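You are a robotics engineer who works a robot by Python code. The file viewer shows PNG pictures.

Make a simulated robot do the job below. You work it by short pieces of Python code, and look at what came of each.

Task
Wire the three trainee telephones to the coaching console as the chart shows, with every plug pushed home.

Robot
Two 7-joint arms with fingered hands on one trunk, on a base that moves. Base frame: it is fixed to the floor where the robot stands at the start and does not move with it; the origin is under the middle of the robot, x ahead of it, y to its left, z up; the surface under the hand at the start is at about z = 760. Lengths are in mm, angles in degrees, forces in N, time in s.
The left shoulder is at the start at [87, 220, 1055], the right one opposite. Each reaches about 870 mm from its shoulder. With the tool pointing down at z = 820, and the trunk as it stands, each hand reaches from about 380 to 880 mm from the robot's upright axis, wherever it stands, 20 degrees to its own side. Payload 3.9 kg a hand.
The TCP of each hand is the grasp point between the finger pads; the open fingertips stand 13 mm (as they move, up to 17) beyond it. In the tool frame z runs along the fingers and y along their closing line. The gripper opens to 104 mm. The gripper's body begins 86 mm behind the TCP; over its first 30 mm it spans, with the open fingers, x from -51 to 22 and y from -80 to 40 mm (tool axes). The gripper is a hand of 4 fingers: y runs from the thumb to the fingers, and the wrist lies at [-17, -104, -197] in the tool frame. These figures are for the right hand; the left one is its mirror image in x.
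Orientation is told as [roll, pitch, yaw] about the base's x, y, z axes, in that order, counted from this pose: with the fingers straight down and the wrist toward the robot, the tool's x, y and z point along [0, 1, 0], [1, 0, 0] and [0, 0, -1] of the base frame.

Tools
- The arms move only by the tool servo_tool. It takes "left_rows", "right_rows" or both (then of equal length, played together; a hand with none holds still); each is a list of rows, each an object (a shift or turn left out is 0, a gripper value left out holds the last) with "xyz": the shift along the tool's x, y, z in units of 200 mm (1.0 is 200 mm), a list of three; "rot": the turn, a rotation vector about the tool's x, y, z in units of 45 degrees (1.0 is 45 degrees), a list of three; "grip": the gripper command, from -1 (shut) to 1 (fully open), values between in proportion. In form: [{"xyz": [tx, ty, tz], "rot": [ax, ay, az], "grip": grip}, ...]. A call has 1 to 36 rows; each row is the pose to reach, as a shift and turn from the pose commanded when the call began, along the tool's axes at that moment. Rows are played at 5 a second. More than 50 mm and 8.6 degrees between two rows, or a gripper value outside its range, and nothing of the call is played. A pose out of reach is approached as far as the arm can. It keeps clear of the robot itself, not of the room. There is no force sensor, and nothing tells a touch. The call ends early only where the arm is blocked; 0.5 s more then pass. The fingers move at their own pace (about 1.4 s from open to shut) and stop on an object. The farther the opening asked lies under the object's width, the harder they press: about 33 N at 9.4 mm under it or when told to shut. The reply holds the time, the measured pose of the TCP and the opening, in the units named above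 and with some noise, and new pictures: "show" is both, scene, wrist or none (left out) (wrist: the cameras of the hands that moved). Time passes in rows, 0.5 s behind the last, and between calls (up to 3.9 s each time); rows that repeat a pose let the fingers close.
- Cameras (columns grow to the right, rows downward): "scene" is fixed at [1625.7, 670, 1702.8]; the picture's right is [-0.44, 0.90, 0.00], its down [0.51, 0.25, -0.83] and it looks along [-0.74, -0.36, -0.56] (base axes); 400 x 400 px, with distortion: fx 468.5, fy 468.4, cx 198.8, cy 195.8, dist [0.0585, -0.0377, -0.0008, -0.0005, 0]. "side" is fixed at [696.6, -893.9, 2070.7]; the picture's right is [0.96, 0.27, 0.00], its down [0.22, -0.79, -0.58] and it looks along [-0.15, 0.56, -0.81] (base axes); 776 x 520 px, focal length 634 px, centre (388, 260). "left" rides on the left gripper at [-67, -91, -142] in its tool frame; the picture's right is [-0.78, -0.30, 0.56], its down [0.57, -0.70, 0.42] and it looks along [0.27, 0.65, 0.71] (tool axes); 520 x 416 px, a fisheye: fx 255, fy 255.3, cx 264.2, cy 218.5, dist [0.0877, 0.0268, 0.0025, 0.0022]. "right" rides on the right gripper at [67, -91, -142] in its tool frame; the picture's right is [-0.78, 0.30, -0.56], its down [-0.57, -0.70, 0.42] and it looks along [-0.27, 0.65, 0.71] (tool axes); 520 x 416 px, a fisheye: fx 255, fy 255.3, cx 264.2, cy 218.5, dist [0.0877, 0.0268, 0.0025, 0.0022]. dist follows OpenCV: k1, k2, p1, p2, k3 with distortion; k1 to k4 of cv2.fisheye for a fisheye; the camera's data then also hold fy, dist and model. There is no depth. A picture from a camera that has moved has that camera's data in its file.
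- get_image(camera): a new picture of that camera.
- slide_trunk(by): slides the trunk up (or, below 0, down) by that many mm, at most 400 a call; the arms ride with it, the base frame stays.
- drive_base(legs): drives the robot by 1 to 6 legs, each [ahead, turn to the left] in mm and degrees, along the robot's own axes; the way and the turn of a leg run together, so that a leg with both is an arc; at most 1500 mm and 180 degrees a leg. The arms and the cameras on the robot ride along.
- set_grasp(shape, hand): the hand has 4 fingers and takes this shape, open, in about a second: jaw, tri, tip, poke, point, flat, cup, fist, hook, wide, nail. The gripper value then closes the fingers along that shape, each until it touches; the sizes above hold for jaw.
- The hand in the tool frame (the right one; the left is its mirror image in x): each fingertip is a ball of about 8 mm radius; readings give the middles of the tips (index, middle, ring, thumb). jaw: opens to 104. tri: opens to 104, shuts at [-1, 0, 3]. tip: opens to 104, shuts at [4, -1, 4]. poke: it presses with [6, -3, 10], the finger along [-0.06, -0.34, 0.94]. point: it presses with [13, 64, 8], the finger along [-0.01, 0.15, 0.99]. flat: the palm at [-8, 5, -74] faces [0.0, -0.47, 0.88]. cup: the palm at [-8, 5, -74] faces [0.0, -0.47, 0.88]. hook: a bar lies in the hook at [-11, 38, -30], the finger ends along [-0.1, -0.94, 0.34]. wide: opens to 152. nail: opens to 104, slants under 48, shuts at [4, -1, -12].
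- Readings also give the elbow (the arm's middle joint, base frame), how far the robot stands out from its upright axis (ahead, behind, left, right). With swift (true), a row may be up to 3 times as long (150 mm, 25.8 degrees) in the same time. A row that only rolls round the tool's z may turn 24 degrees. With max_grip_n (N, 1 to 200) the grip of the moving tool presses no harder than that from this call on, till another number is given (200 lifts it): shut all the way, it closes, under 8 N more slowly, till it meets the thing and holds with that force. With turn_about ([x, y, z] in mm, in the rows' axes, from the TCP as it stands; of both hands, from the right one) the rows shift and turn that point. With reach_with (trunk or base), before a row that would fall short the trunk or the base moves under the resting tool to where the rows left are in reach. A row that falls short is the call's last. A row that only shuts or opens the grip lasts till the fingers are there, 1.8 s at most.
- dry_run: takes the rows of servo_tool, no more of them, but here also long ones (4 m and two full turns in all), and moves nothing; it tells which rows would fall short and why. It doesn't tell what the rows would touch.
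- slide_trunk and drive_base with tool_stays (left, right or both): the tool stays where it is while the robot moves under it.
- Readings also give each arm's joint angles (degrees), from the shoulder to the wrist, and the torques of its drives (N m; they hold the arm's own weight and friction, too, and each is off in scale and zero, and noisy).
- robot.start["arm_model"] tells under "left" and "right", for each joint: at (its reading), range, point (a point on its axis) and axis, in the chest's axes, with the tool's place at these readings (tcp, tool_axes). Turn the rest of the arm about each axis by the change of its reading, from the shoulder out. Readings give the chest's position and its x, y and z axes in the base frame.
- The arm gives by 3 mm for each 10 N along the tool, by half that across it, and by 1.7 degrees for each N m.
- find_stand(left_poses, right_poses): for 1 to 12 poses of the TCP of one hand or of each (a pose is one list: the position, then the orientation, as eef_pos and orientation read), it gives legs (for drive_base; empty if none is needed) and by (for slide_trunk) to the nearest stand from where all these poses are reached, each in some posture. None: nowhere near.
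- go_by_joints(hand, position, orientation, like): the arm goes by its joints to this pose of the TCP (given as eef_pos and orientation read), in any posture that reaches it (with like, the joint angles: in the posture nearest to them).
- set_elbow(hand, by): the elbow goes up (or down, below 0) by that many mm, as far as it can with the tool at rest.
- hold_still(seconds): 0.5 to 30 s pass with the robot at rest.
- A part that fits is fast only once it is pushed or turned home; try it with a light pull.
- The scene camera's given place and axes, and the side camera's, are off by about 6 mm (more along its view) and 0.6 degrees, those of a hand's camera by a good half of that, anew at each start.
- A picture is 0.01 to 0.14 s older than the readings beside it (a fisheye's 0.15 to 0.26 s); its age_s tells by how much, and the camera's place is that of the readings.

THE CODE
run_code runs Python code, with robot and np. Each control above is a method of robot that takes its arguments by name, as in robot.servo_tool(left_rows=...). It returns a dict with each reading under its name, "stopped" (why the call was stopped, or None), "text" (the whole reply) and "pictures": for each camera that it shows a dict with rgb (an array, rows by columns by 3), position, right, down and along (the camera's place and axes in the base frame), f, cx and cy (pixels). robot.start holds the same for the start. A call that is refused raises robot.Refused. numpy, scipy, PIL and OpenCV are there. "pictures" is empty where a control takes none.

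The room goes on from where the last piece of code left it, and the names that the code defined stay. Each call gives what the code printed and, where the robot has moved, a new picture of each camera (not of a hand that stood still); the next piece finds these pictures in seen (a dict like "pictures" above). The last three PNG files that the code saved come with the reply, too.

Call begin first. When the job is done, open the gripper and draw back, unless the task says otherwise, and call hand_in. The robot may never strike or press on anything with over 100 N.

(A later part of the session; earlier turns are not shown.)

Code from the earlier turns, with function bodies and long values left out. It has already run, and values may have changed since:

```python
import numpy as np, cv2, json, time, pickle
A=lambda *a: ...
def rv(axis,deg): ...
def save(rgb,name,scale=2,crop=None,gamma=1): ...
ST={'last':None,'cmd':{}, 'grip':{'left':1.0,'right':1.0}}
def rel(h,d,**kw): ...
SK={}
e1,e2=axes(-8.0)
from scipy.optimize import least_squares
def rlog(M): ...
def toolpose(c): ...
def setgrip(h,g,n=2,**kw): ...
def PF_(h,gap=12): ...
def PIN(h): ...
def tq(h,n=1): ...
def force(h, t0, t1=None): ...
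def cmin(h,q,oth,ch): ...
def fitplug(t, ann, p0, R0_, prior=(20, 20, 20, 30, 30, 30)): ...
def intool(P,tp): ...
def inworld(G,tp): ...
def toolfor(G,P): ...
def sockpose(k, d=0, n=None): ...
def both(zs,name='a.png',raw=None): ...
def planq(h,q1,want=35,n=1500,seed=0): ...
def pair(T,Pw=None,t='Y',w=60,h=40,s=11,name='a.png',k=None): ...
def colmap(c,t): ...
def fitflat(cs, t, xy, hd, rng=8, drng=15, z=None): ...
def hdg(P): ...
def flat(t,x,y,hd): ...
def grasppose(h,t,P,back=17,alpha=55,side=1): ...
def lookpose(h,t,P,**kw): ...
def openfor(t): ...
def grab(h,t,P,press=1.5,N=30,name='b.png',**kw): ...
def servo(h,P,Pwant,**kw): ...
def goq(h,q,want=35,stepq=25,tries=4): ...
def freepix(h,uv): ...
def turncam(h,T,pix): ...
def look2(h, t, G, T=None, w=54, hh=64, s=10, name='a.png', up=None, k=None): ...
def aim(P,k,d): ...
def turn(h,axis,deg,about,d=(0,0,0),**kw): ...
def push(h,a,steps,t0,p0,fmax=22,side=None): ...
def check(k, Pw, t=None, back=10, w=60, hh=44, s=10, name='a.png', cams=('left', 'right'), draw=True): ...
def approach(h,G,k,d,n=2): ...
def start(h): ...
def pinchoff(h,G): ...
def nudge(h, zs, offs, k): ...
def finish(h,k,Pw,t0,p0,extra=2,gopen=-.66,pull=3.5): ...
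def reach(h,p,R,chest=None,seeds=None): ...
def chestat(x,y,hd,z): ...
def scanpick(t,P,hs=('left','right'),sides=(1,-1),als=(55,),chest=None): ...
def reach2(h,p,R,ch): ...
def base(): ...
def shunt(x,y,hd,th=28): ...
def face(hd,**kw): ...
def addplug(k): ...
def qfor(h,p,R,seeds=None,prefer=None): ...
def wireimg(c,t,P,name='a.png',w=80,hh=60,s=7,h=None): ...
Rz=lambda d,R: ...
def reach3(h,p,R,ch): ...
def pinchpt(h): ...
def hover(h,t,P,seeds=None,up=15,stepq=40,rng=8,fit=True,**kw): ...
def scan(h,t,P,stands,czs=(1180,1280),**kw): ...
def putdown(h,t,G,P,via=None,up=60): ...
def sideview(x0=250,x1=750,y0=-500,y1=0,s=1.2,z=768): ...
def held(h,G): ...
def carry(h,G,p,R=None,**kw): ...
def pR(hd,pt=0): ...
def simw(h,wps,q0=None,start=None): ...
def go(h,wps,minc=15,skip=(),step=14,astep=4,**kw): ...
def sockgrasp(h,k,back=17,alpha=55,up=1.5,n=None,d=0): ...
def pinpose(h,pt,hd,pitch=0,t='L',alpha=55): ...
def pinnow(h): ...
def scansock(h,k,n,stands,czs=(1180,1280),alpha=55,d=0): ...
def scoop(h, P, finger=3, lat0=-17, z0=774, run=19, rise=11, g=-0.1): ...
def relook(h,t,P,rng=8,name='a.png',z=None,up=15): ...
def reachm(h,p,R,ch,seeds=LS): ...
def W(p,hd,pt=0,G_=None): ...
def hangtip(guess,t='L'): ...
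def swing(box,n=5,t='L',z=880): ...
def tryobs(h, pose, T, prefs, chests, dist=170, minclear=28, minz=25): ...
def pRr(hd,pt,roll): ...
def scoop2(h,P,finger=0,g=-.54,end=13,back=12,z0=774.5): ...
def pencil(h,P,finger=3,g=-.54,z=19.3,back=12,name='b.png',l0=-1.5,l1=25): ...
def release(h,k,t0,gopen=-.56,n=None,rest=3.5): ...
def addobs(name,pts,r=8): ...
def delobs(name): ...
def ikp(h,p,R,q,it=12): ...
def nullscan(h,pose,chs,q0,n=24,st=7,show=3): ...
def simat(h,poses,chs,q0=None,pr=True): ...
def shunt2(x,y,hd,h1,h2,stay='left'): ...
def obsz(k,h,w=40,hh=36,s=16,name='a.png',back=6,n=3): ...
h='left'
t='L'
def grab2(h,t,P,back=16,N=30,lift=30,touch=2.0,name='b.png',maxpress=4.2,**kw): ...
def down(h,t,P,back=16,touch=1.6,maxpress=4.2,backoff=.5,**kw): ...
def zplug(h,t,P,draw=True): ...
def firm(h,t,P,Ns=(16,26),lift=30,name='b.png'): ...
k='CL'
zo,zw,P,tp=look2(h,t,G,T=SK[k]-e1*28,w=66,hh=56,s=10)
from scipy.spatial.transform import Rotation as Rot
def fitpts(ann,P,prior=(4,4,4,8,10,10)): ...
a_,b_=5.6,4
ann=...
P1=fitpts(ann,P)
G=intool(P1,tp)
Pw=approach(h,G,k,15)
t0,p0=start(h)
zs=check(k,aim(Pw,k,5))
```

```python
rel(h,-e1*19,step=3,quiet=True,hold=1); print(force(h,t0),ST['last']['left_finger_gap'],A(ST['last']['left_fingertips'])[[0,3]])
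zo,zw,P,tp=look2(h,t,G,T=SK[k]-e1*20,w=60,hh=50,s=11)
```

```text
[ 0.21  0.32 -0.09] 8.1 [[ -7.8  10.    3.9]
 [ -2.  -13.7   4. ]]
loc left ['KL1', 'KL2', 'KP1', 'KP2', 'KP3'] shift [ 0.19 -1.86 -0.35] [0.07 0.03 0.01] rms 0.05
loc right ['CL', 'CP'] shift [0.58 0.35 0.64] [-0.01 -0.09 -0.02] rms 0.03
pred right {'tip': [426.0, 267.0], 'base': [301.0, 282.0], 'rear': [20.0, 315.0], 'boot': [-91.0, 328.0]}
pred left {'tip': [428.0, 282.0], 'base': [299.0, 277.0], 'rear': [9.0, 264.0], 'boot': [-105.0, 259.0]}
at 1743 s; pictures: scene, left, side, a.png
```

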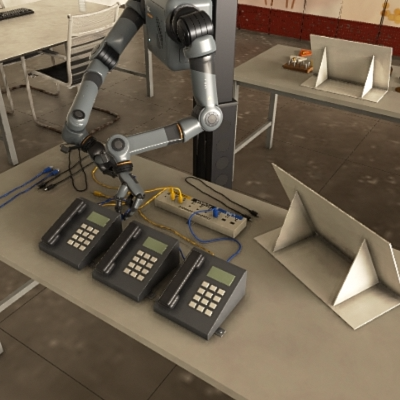

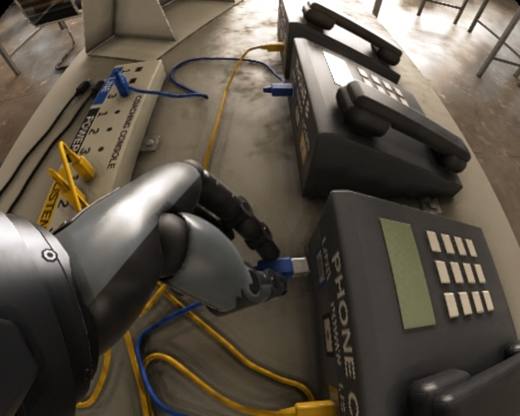

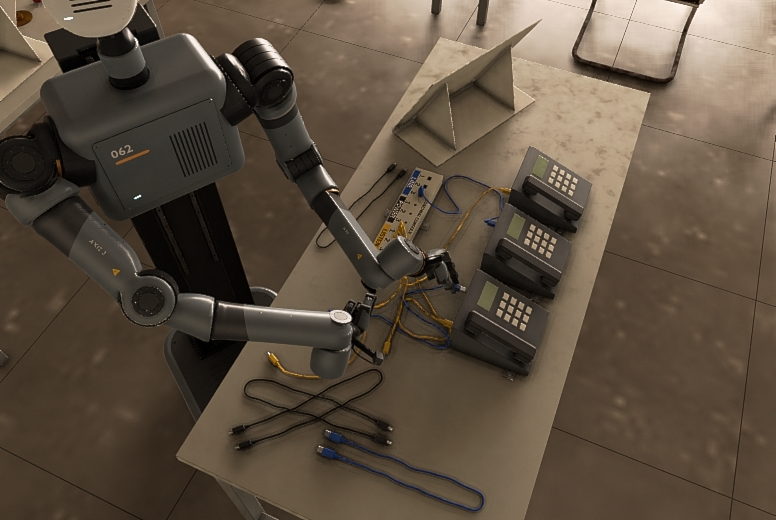

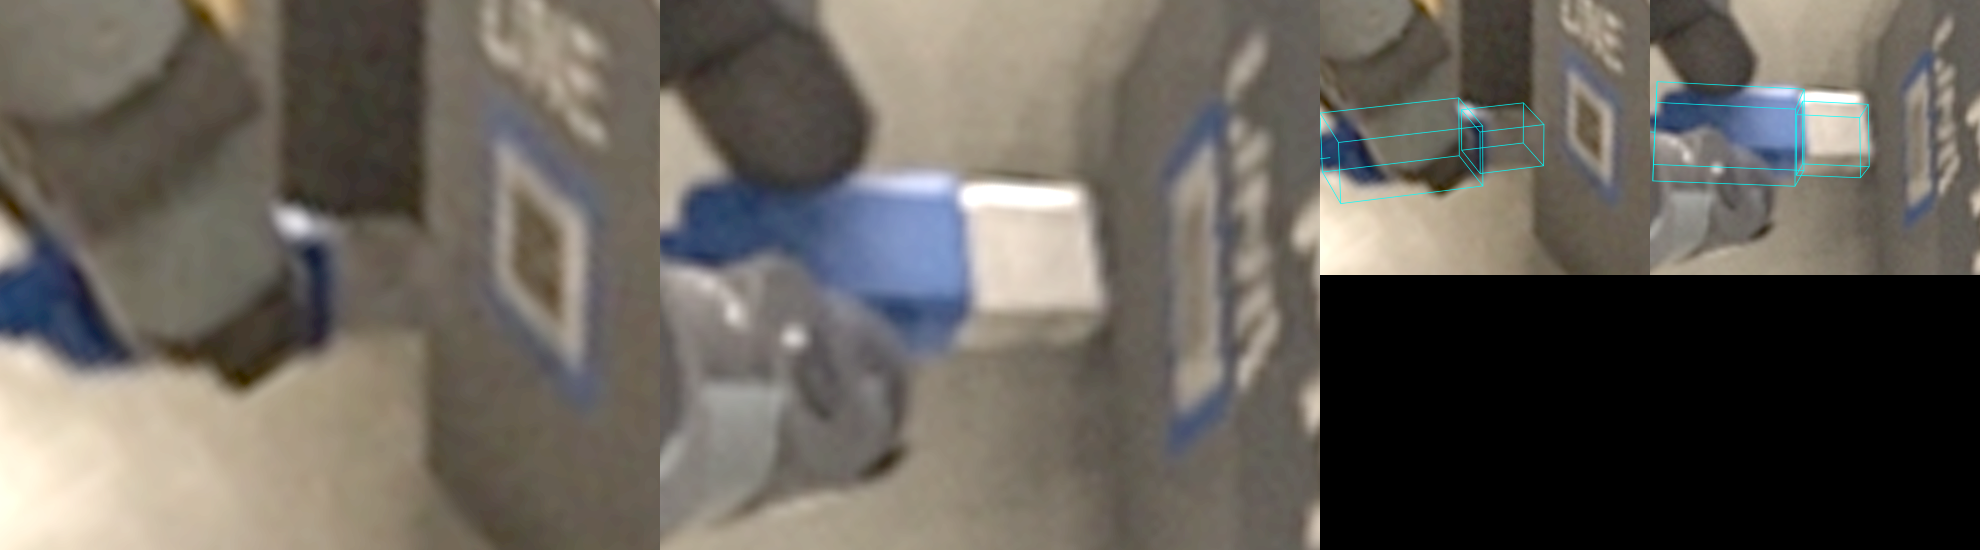

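```python
Pp=(P[0],P[1]@rv(A(1,0,0),-7))
ann=[(zw,(0,a_,b_),300,185),(zw,(12,a_,b_),426,188),(zw,(12,-a_,b_),440,310),(zw,(0,-a_,b_),312,313),(zw,(12,-a_,-b_),436,343),(zw,(0,-a_,-b_),300,347),(zw,(-25,7,5.5),25,192),
     (zo,(0,-a_,-b_),333,335),(zo,(0,-7,-5.3),326,347),(zo,(-25,-7,-5.3),85,368),(zo,(-30,0,0),0,305),(zo,(0,7,5.3),285,205)]
P1=fitpts(ann,Pp,prior=(4,4,4,.7,10,10))
G=intool(P1,tp)
print(np.degrees(rlog(P1[1]@sockpose(k)[1].T)))
servo(h,P1,sockpose(k,20))
Pw=approach(h,G,k,14.5); zs=check(k,Pw,back=8,w=50,hh=36,s=12)
```

```text
fit dx [ 0.36  0.15  0.5  -0.12  4.21  8.43] res mm [ 0.3  1.2  0.3  0.3  1.1 -0.5  1.   0.  -0.7 -0.5  0.3 -0.  -0.  -0.1 -0.3 -0.2  0.9  0.4 -1.   0.6 -0.7 -0.4 -1.1 -0.2]
[-6.57  5.58  8.14]
servo d [ 2.42 -0.31 -0.16] [ 6.57 -5.58 -8.14]
servo d [ 5.36 -0.95 -0.17] [ 0.18 -0.21 -0.03]
servo d [-1.03  1.46 -0.72] [ 0.07 -0.05  0.2 ]
at 1748 s; pictures: scene, left, side, a.png
```

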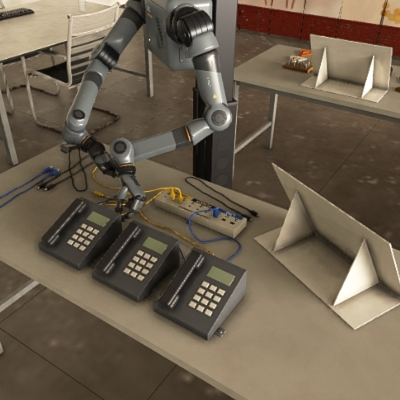

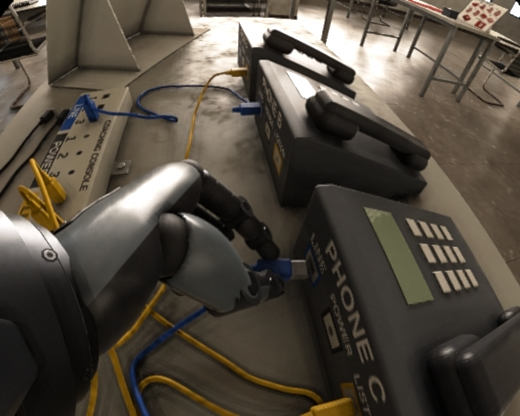

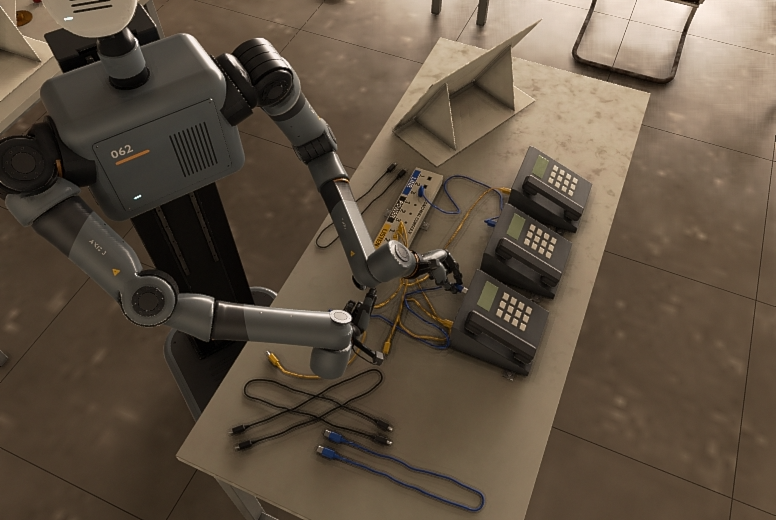

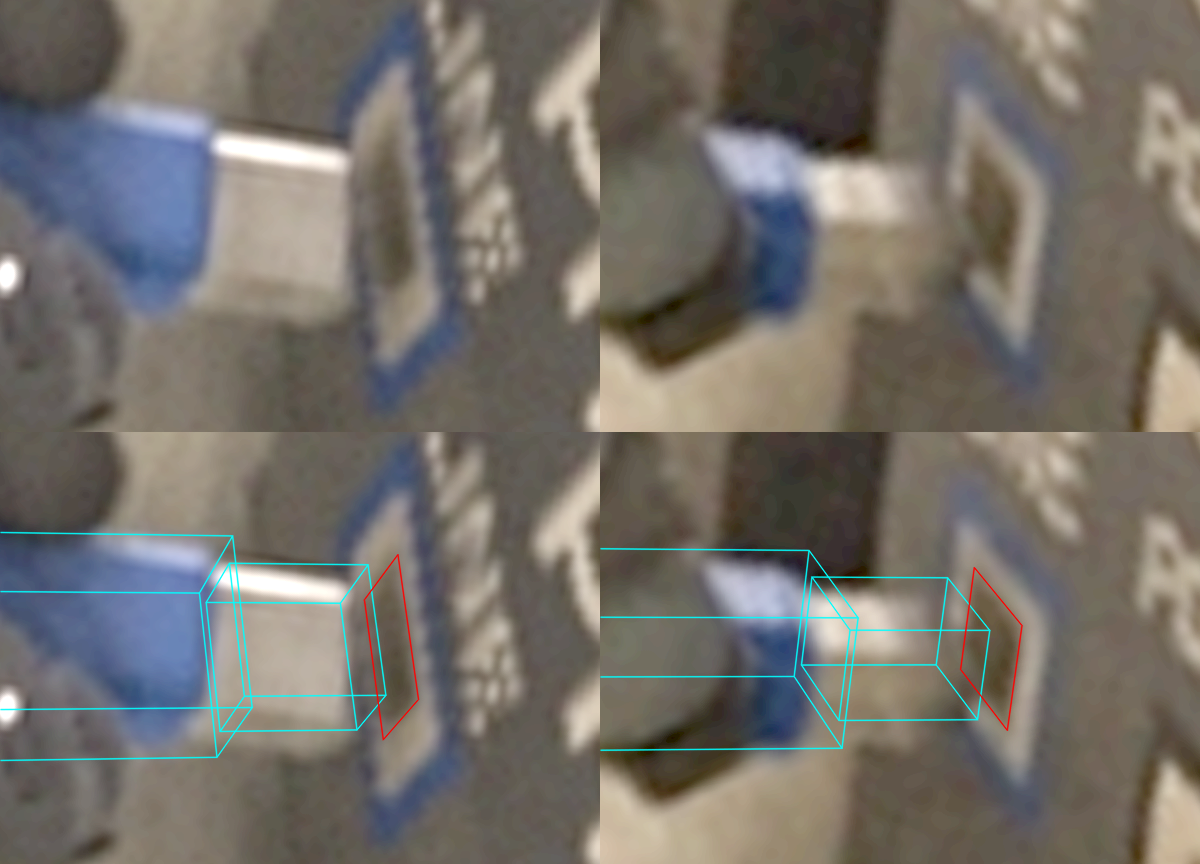

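```python
print(A(ST['last']['left_fingertips'])[[0,3]],ST['last']['left_finger_gap'])
zw,zo=zs; tp=toolpose(zw.c); P=inworld(G,tp)
ann=[(zw,(0,a_,b_),215,137),(zw,(12,a_,b_),352,157),(zw,(12,-a_,b_),350,292),(zw,(0,-a_,b_),205,278),(zw,(12,-a_,-b_),340,323),(zw,(0,-a_,-b_),195,308),(zw,(0,7,5.3),213,118),(zw,(-10,7,5.3),95,102),
     (zo,(0,a_,b_),190,163),(zo,(12,a_,b_),320,160),(zo,(0,-a_,b_),222,222),(zo,(12,-a_,b_),350,225),(zo,(0,-a_,-b_),212,312),(zo,(12,-a_,-b_),338,315)]
P1=fitpts(ann,P,prior=(4,4,4,1,5,10))
G=intool(P1,tp)
servo(h,P1,sockpose(k,16))
Pw=approach(h,G,k,14.5); zs=check(k,Pw,back=12,w=56,hh=36,s=12)
```

```text
[[ -7.8  11.1   4.4]
 [ -1.  -13.2   2.8]] 8.5
fit dx [-0.85  0.02 -2.49  0.77 -2.07 -6.65] res mm [-0.5  0.6 -0.2  0.2  0.  -0.7  0.1 -0.6 -1.2 -0.5 -0.7 -0.3 -0.1  0.4 -0.3  0.6  0.5  0.3  1.3  0.7 -0.6 -0.3  0.8 -0.4 -0.4 -0.3  1.1 -0.4]
servo d [0.32 0.03 1.87] [-0.35  2.27  6.88]
servo d [ 1.17 -1.95  1.3 ] [-0.26 -0.17 -0.32]
servo d [-0.79  1.46 -0.05] [0.19 0.1  0.17]
at 1752 s; pictures: scene, left, side, a.png
```

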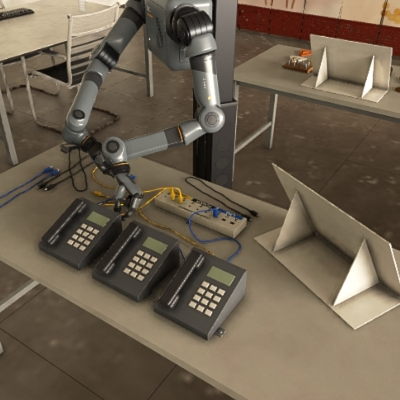

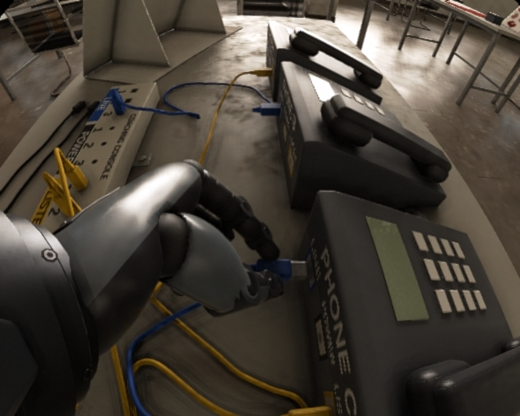

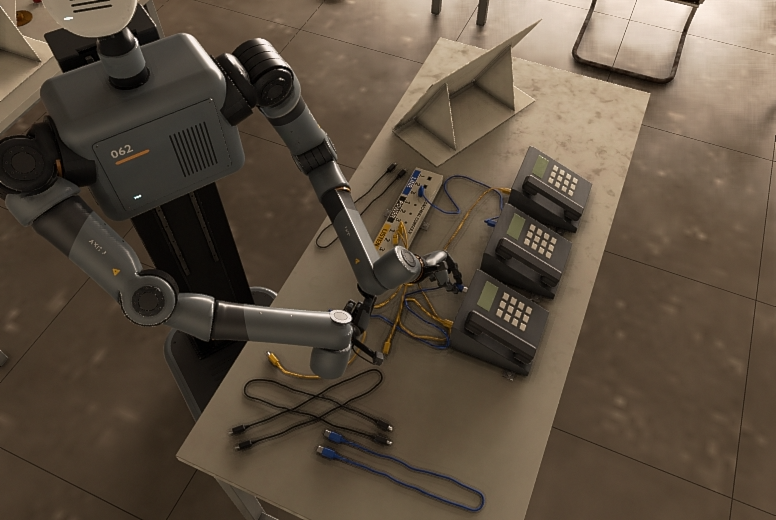

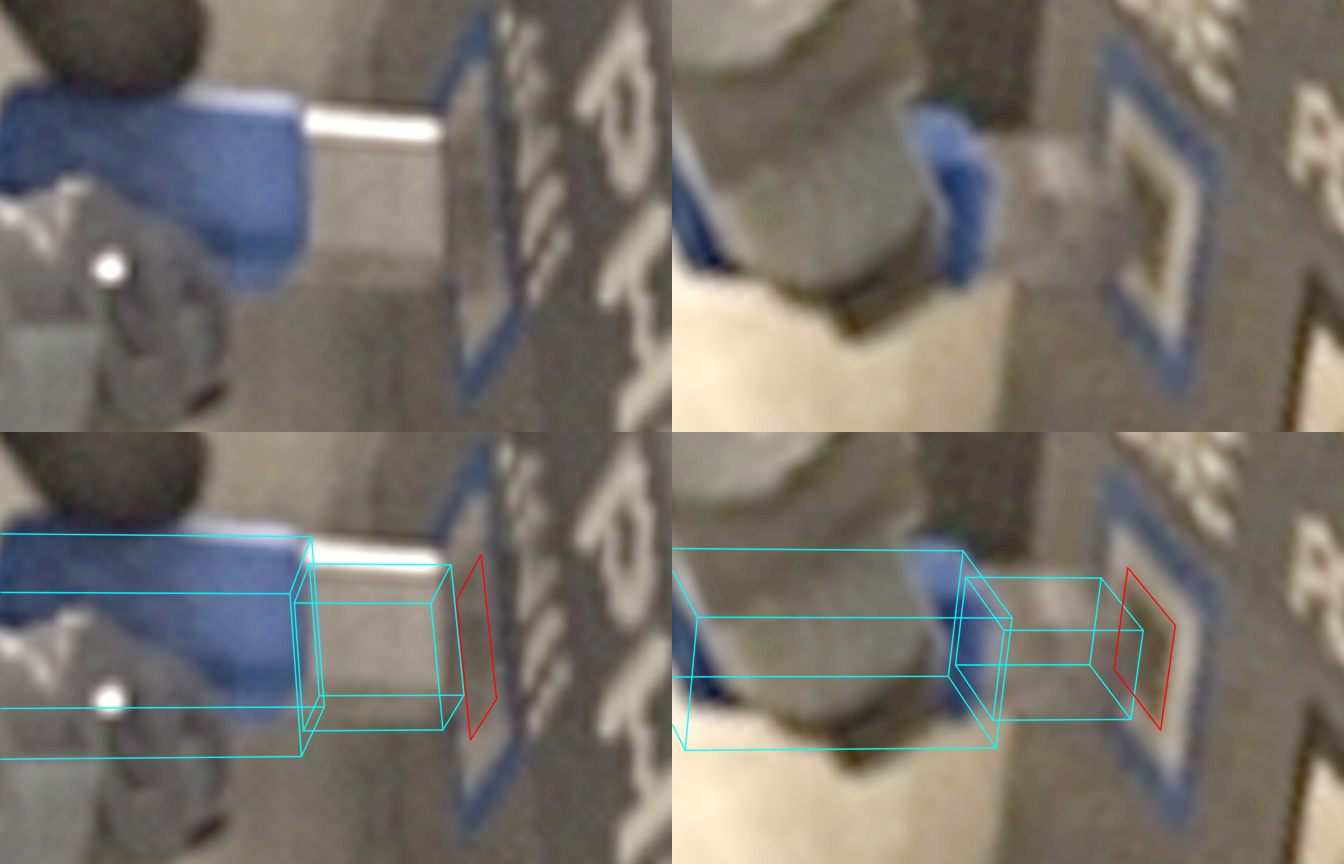

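```python
nudge(h,zs,[-13,-8],k)
t0,p0=start(h)
push(h,e1,[1.5,1,1,1,1,1],t0,p0,fmax=4.5)
zs=check(k,aim(Pw,k,10),back=12,w=56,hh=36,s=12)
```

```text
nudge [-0.15 -1.05 -0.28]
cmd 1.5 meas 0.7 side [-0.1 -0.6 -0.1] F [-1. -1.  1.] gap 8.4
cmd 2.5 meas 1.9 side [-0.  -0.2  0.5] F [-0. -0.  0.] gap 8.4
cmd 3.5 meas 2.9 side [-0.  -0.2  0.8] F [-2.  1.  0.] gap 8.4
cmd 4.5 meas 4.6 side [-0.1 -0.6  0.6] F [-3.  0.  1.] gap 7.9
cmd 5.5 meas 5.0 side [ 0.   0.2 -0.5] F [-4.  1.  1.] gap 7.3
cmd 6.5 meas 5.0 side [ 0.   0.1 -0.4] F [-4.  0.  1.] gap 7.1
at 1758 s; pictures: scene, left, side, a.png
```

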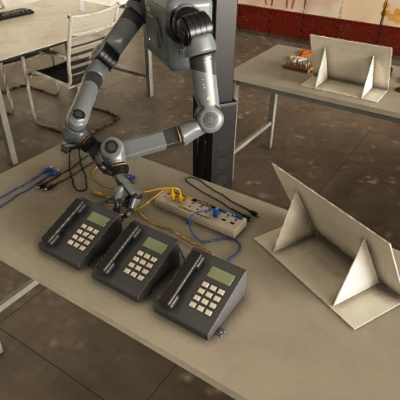

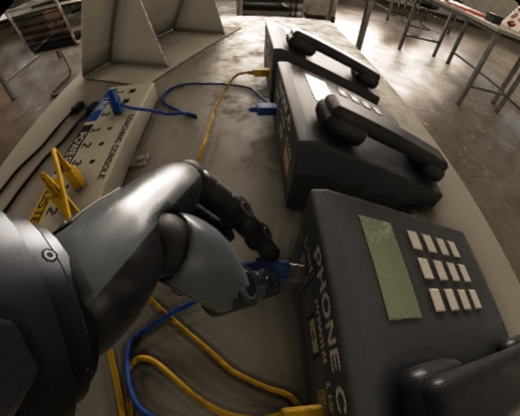

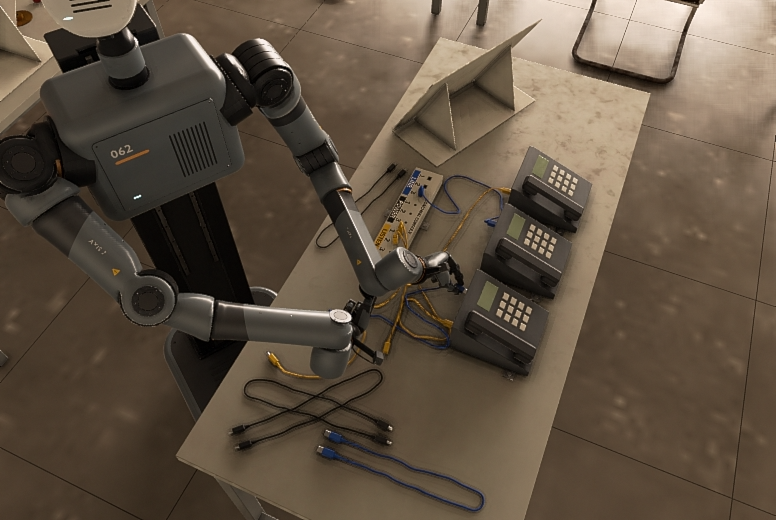

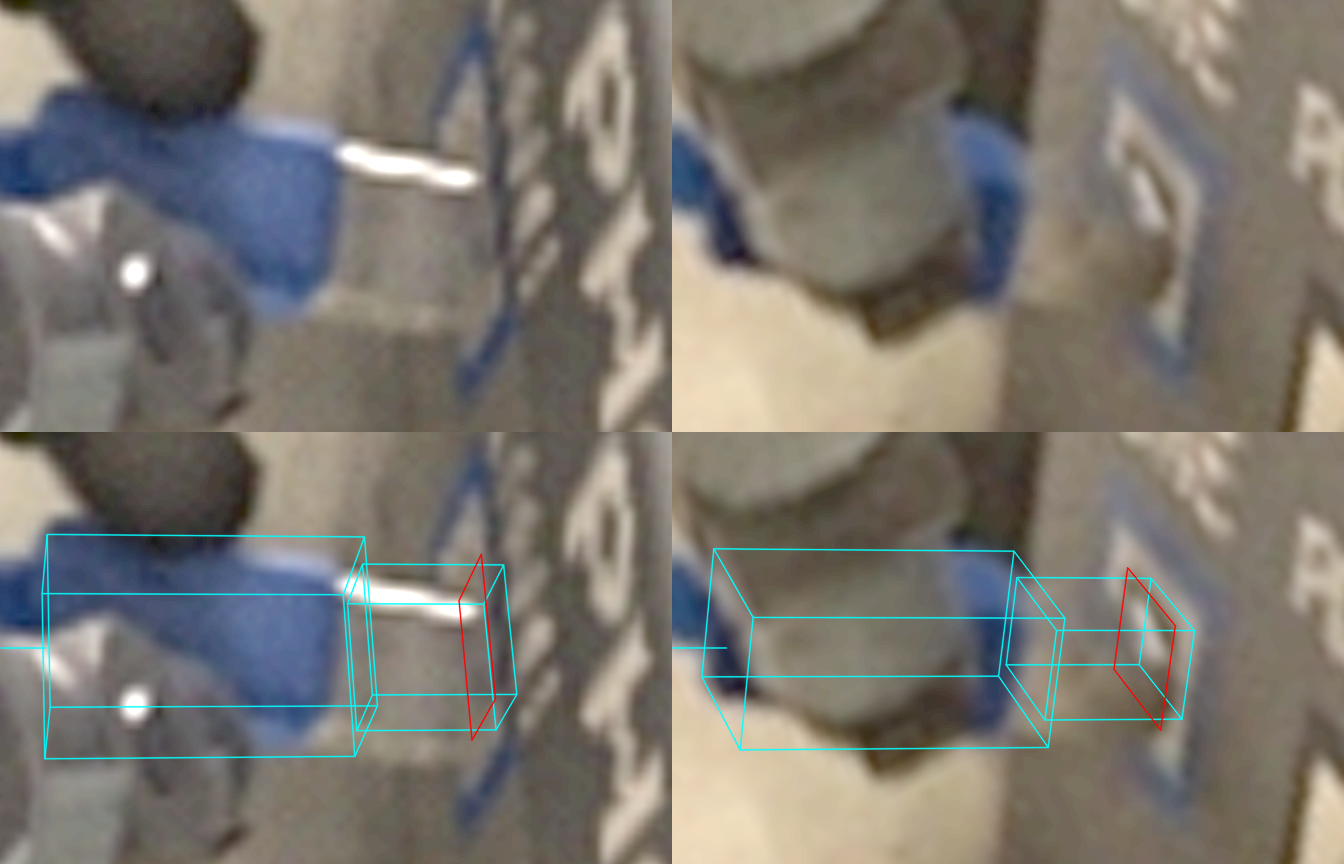

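```python
ims=[]
rel(h,-e1*.8,quiet=True,hold=1)
for i in range(4):
    rel(h,e2*1.0,quiet=True,hold=1); print(i,force(h,t0),ST['last']['left_finger_gap'])
    if i%2: zs=check(k,aim(Pw,k,10),back=12,w=56,hh=36,s=12,draw=False,name='c.png'); ims.append(np.hstack([z.im for z in zs]))
save(np.vstack(ims),'c.png',1)
```

```text
0 [-2.7   0.04 -0.39] 7.0
1 [-2.73  0.56 -0.89] 7.4
2 [-2.67 -1.45  0.33] 7.1
3 [-0.42 -1.15 -0.89] 6.9
at 1763 s; pictures: scene, side, c.png
```

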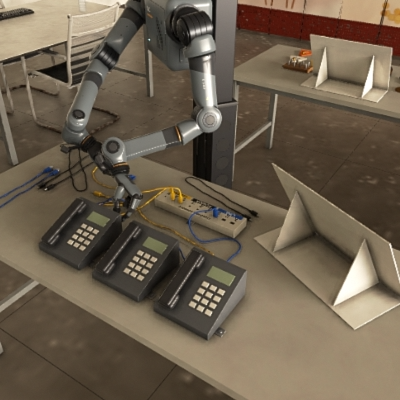

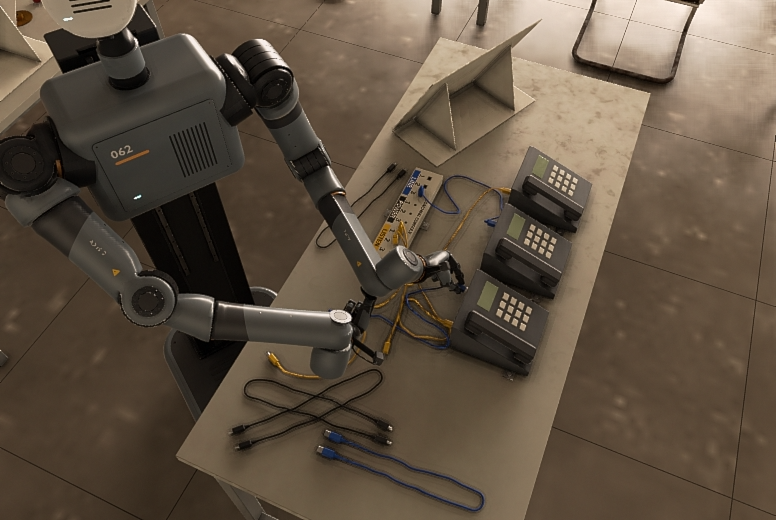

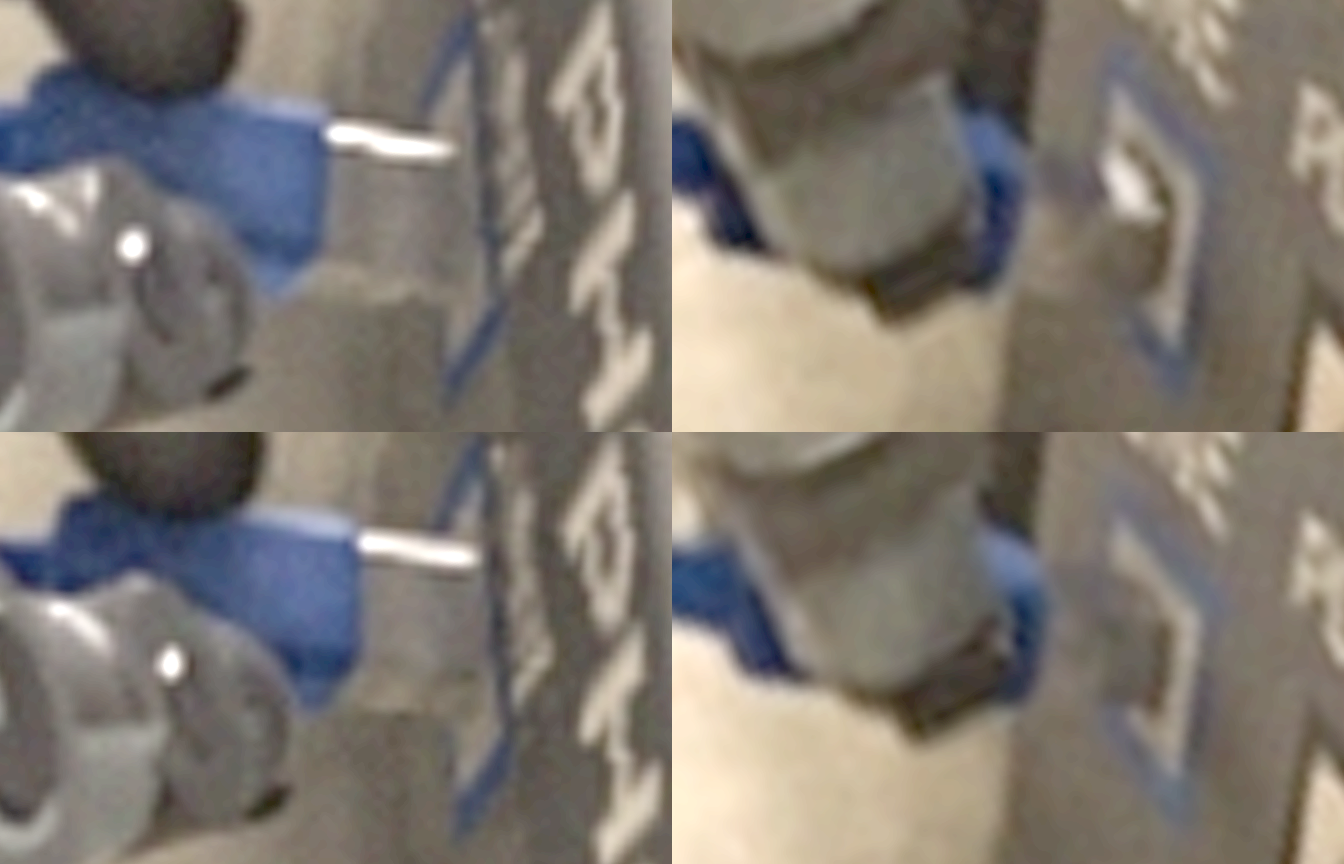

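```python
push(h,e1,[1.2],t0,p0,fmax=6)
rel(h,-e2*1.2+e1*.8,quiet=True,hold=1); print(force(h,t0))
rel(h,-e2*1.0+e1*.8,quiet=True,hold=1); print(force(h,t0))
zs=check(k,aim(Pw,k,8),back=16,w=64,hh=36,s=12)
```

```text
cmd 6.9 meas 6.5 side [0.4 3.1 0.4] F [-3. -2. -1.] gap 6.9
[-3.99 -1.05 -0.04]
[-5.34 -0.01  0.49]
at 1766 s; pictures: scene, side, a.png
```

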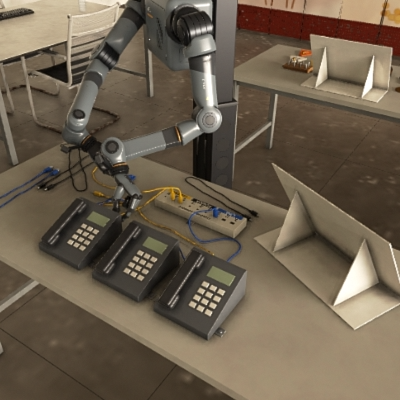

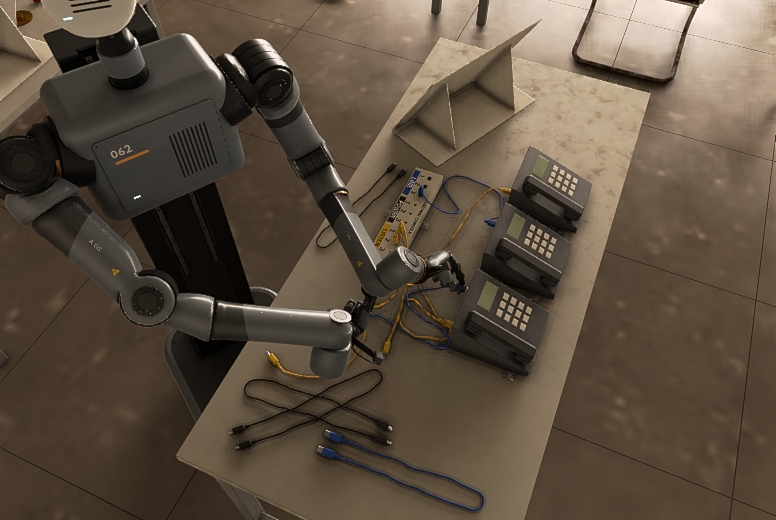

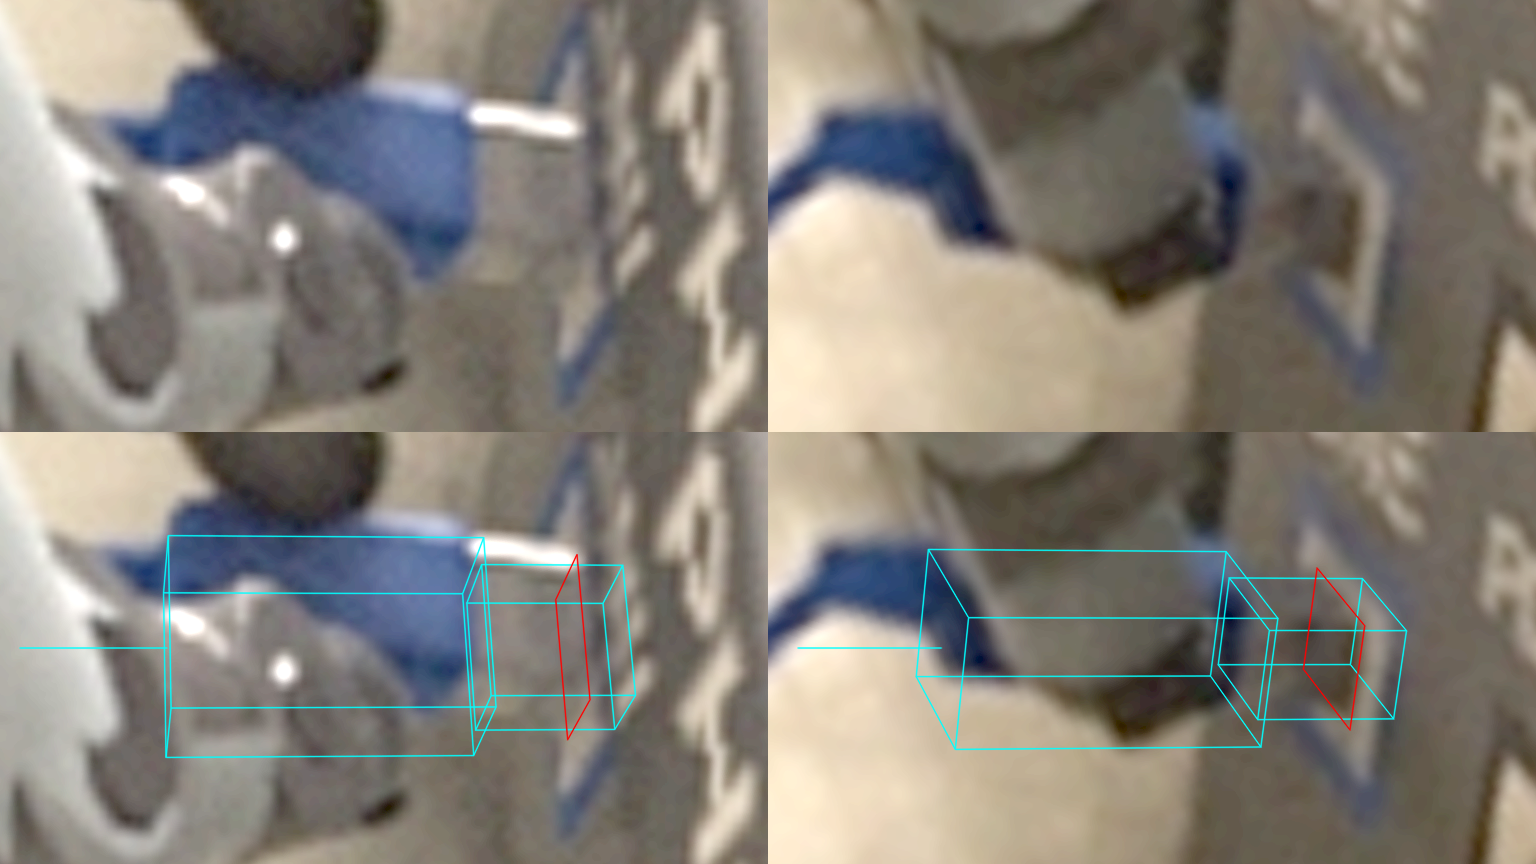

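```python
nudge(h,zs,[-20,-21],k); nudge(h,zs,[-18,-19],k); print(force(h,t0))
push(h,e1,[1.2,1.2],t0,p0,fmax=8)
zs=check(k,aim(Pw,k,6),back=16,w=64,hh=36,s=12)
```

```text
nudge [-0.17 -1.22 -1.38]
nudge [-0.15 -1.09 -1.25]
[-5.1  -0.38  2.51]
cmd 9.7 meas 9.0 side [ 0.   0.2 -1.9] F [-5.  0.  3.] gap 6.9
cmd 10.9 meas 9.4 side [ 0.   0.2 -1.5] F [-6. -0.  2.] gap 6.9
at 1770 s; pictures: scene, side, a.png
```

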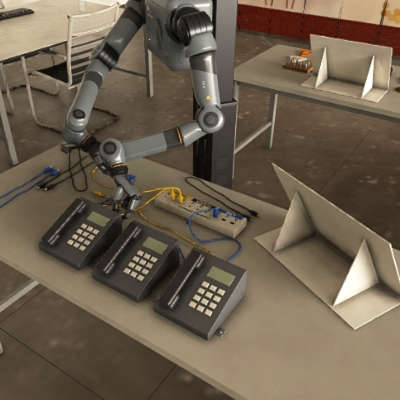

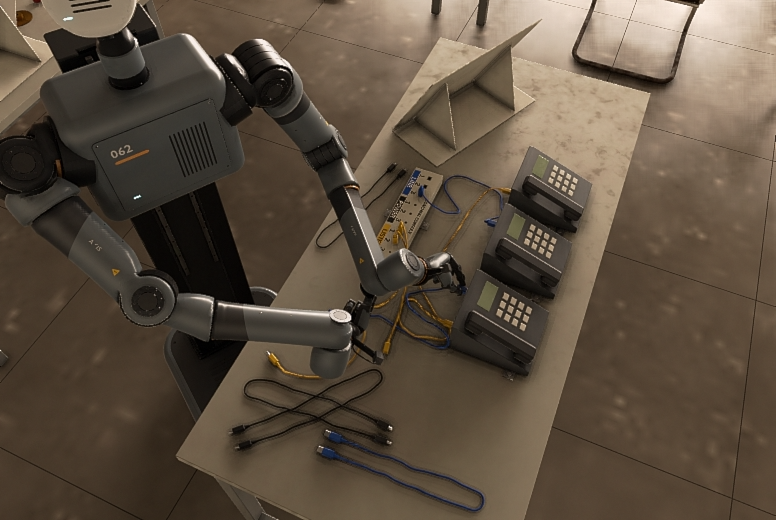

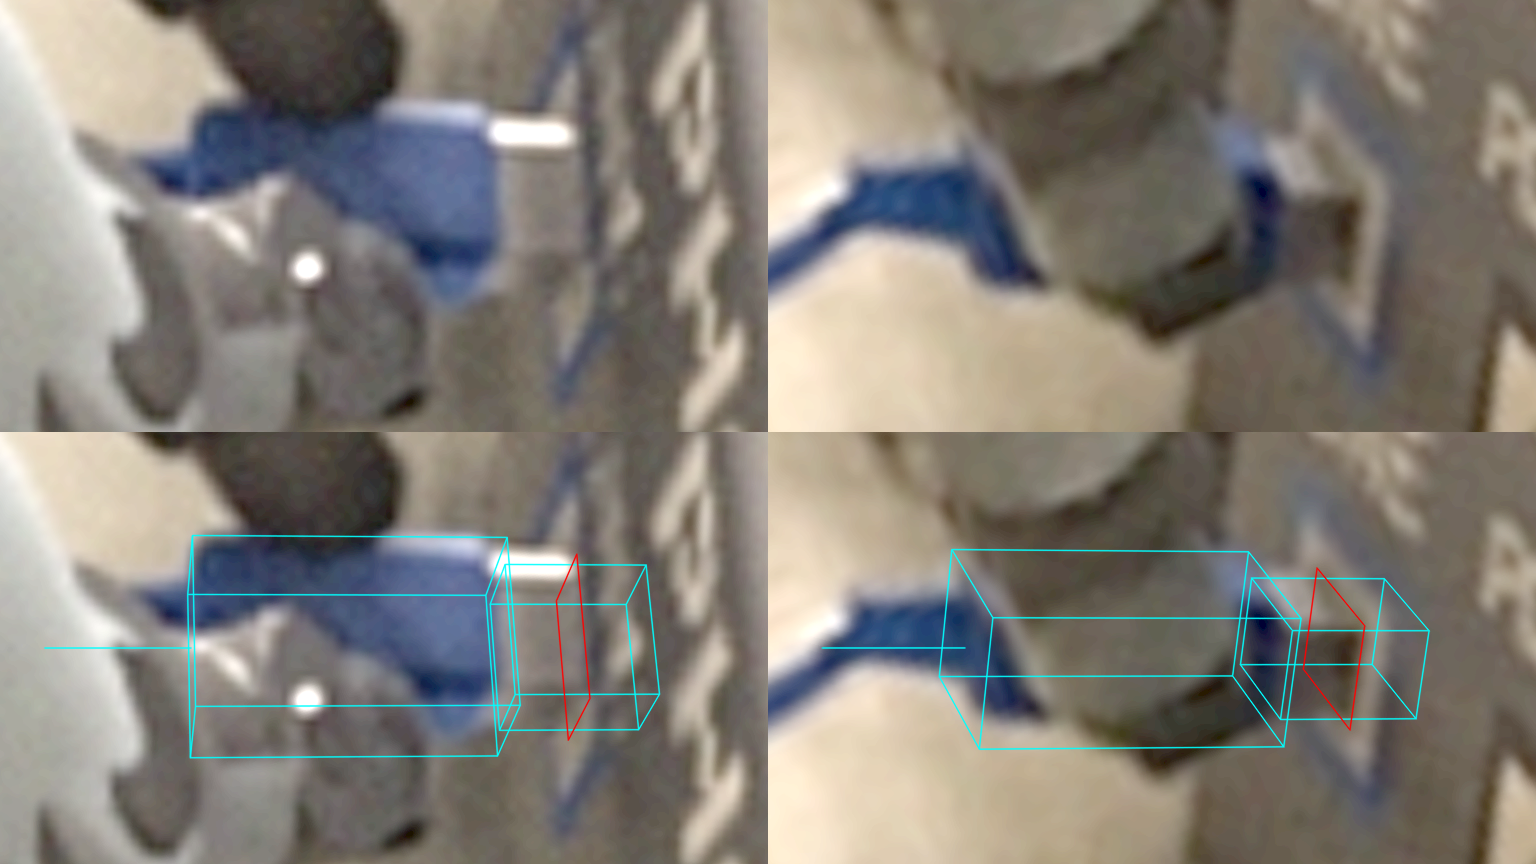

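```python
nudge(h,zs,[-7,-7],k)
setgrip(h,-1,n=1,max_grip_n=30)
push(h,e1,[1.5,1.5,1.5,1.5,1.5],t0,p0,fmax=15)
zs=check(k,aim(Pw,k,0),back=16,w=64,hh=36,s=12)
```

```text
nudge [-0.06 -0.44 -0.45]
cmd 12.4 meas 10.5 side [ 0.1  0.7 -1. ] F [-7.  2.  3.] gap 7.2
cmd 13.9 meas 10.7 side [ 0.1  1.  -1. ] F [-8.  1.  3.] gap 7.2
cmd 15.4 meas 11.4 side [ 0.2  1.2 -0.5] F [-11.   2.   3.] gap 7.4
cmd 16.9 meas 12.1 side [ 0.   0.2 -0.1] F [-12.   2.   3.] gap 7.1
cmd 18.4 meas 12.4 side [ 0.   0.1 -0.1] F [-13.   3.   3.] gap 7.1
at 1775 s; pictures: scene, left, side, a.png
```

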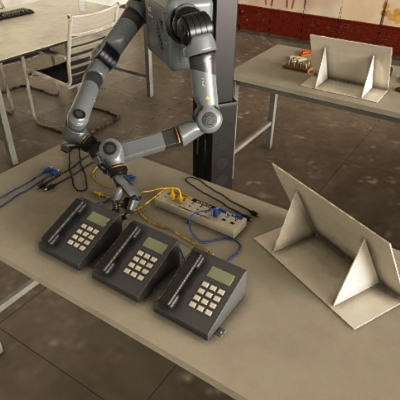

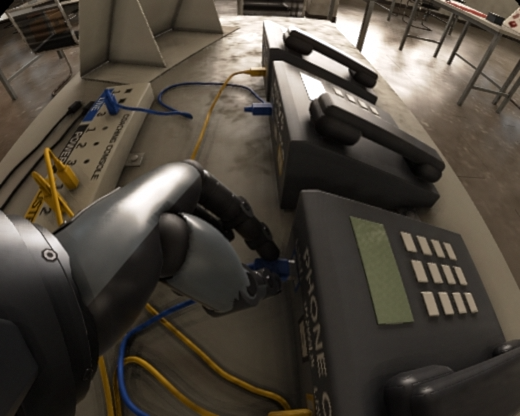

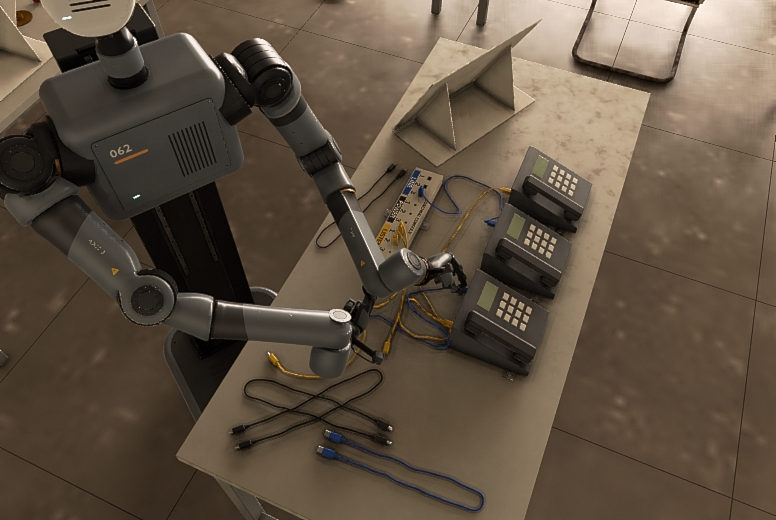

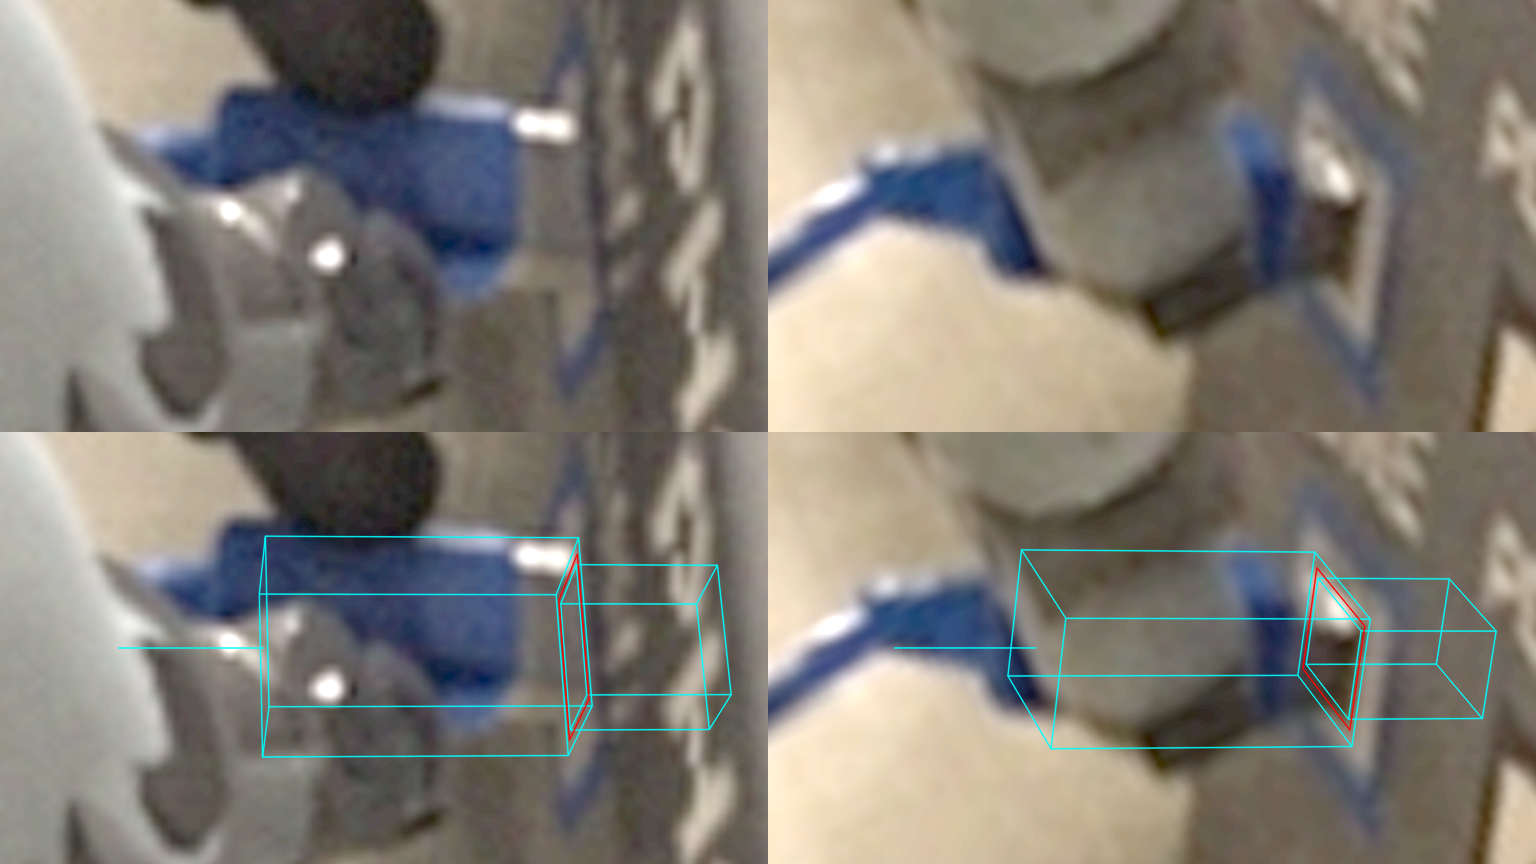

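```python
nudge(h,zs,[-18,-16],k); print(force(h,t0))
push(h,e1,[1.2,1.2,1.2,1.2,1.2],t0,p0,fmax=18)
robot.hold_still(seconds=1); print(force(h,t0))
zs=check(k,aim(Pw,k,0),back=16,w=64,hh=36,s=12)
```

```text
nudge [-0.17 -1.23 -0.92]
[-13.52   3.16   4.52]
cmd 19.6 meas 16.2 side [ 0.   0.1 -2.6] F [-11.   3.   4.] gap 7.1
cmd 20.8 meas 16.5 side [-0.  -0.2 -2.5] F [-12.   3.   3.] gap 7.1
cmd 22.0 meas 16.8 side [-0.  -0.2 -2.5] F [-13.   3.   3.] gap 7.1
cmd 23.2 meas 15.6 side [-0.1 -0.5 -2. ] F [-13.   3.   4.] gap 7.1
cmd 24.4 meas 16.0 side [-0.1 -0.5 -1.8] F [-16.   4.   3.] gap 7.3
[-15.54   4.3    2.81]
at 1780 s; pictures: scene, left, side, a.png
```

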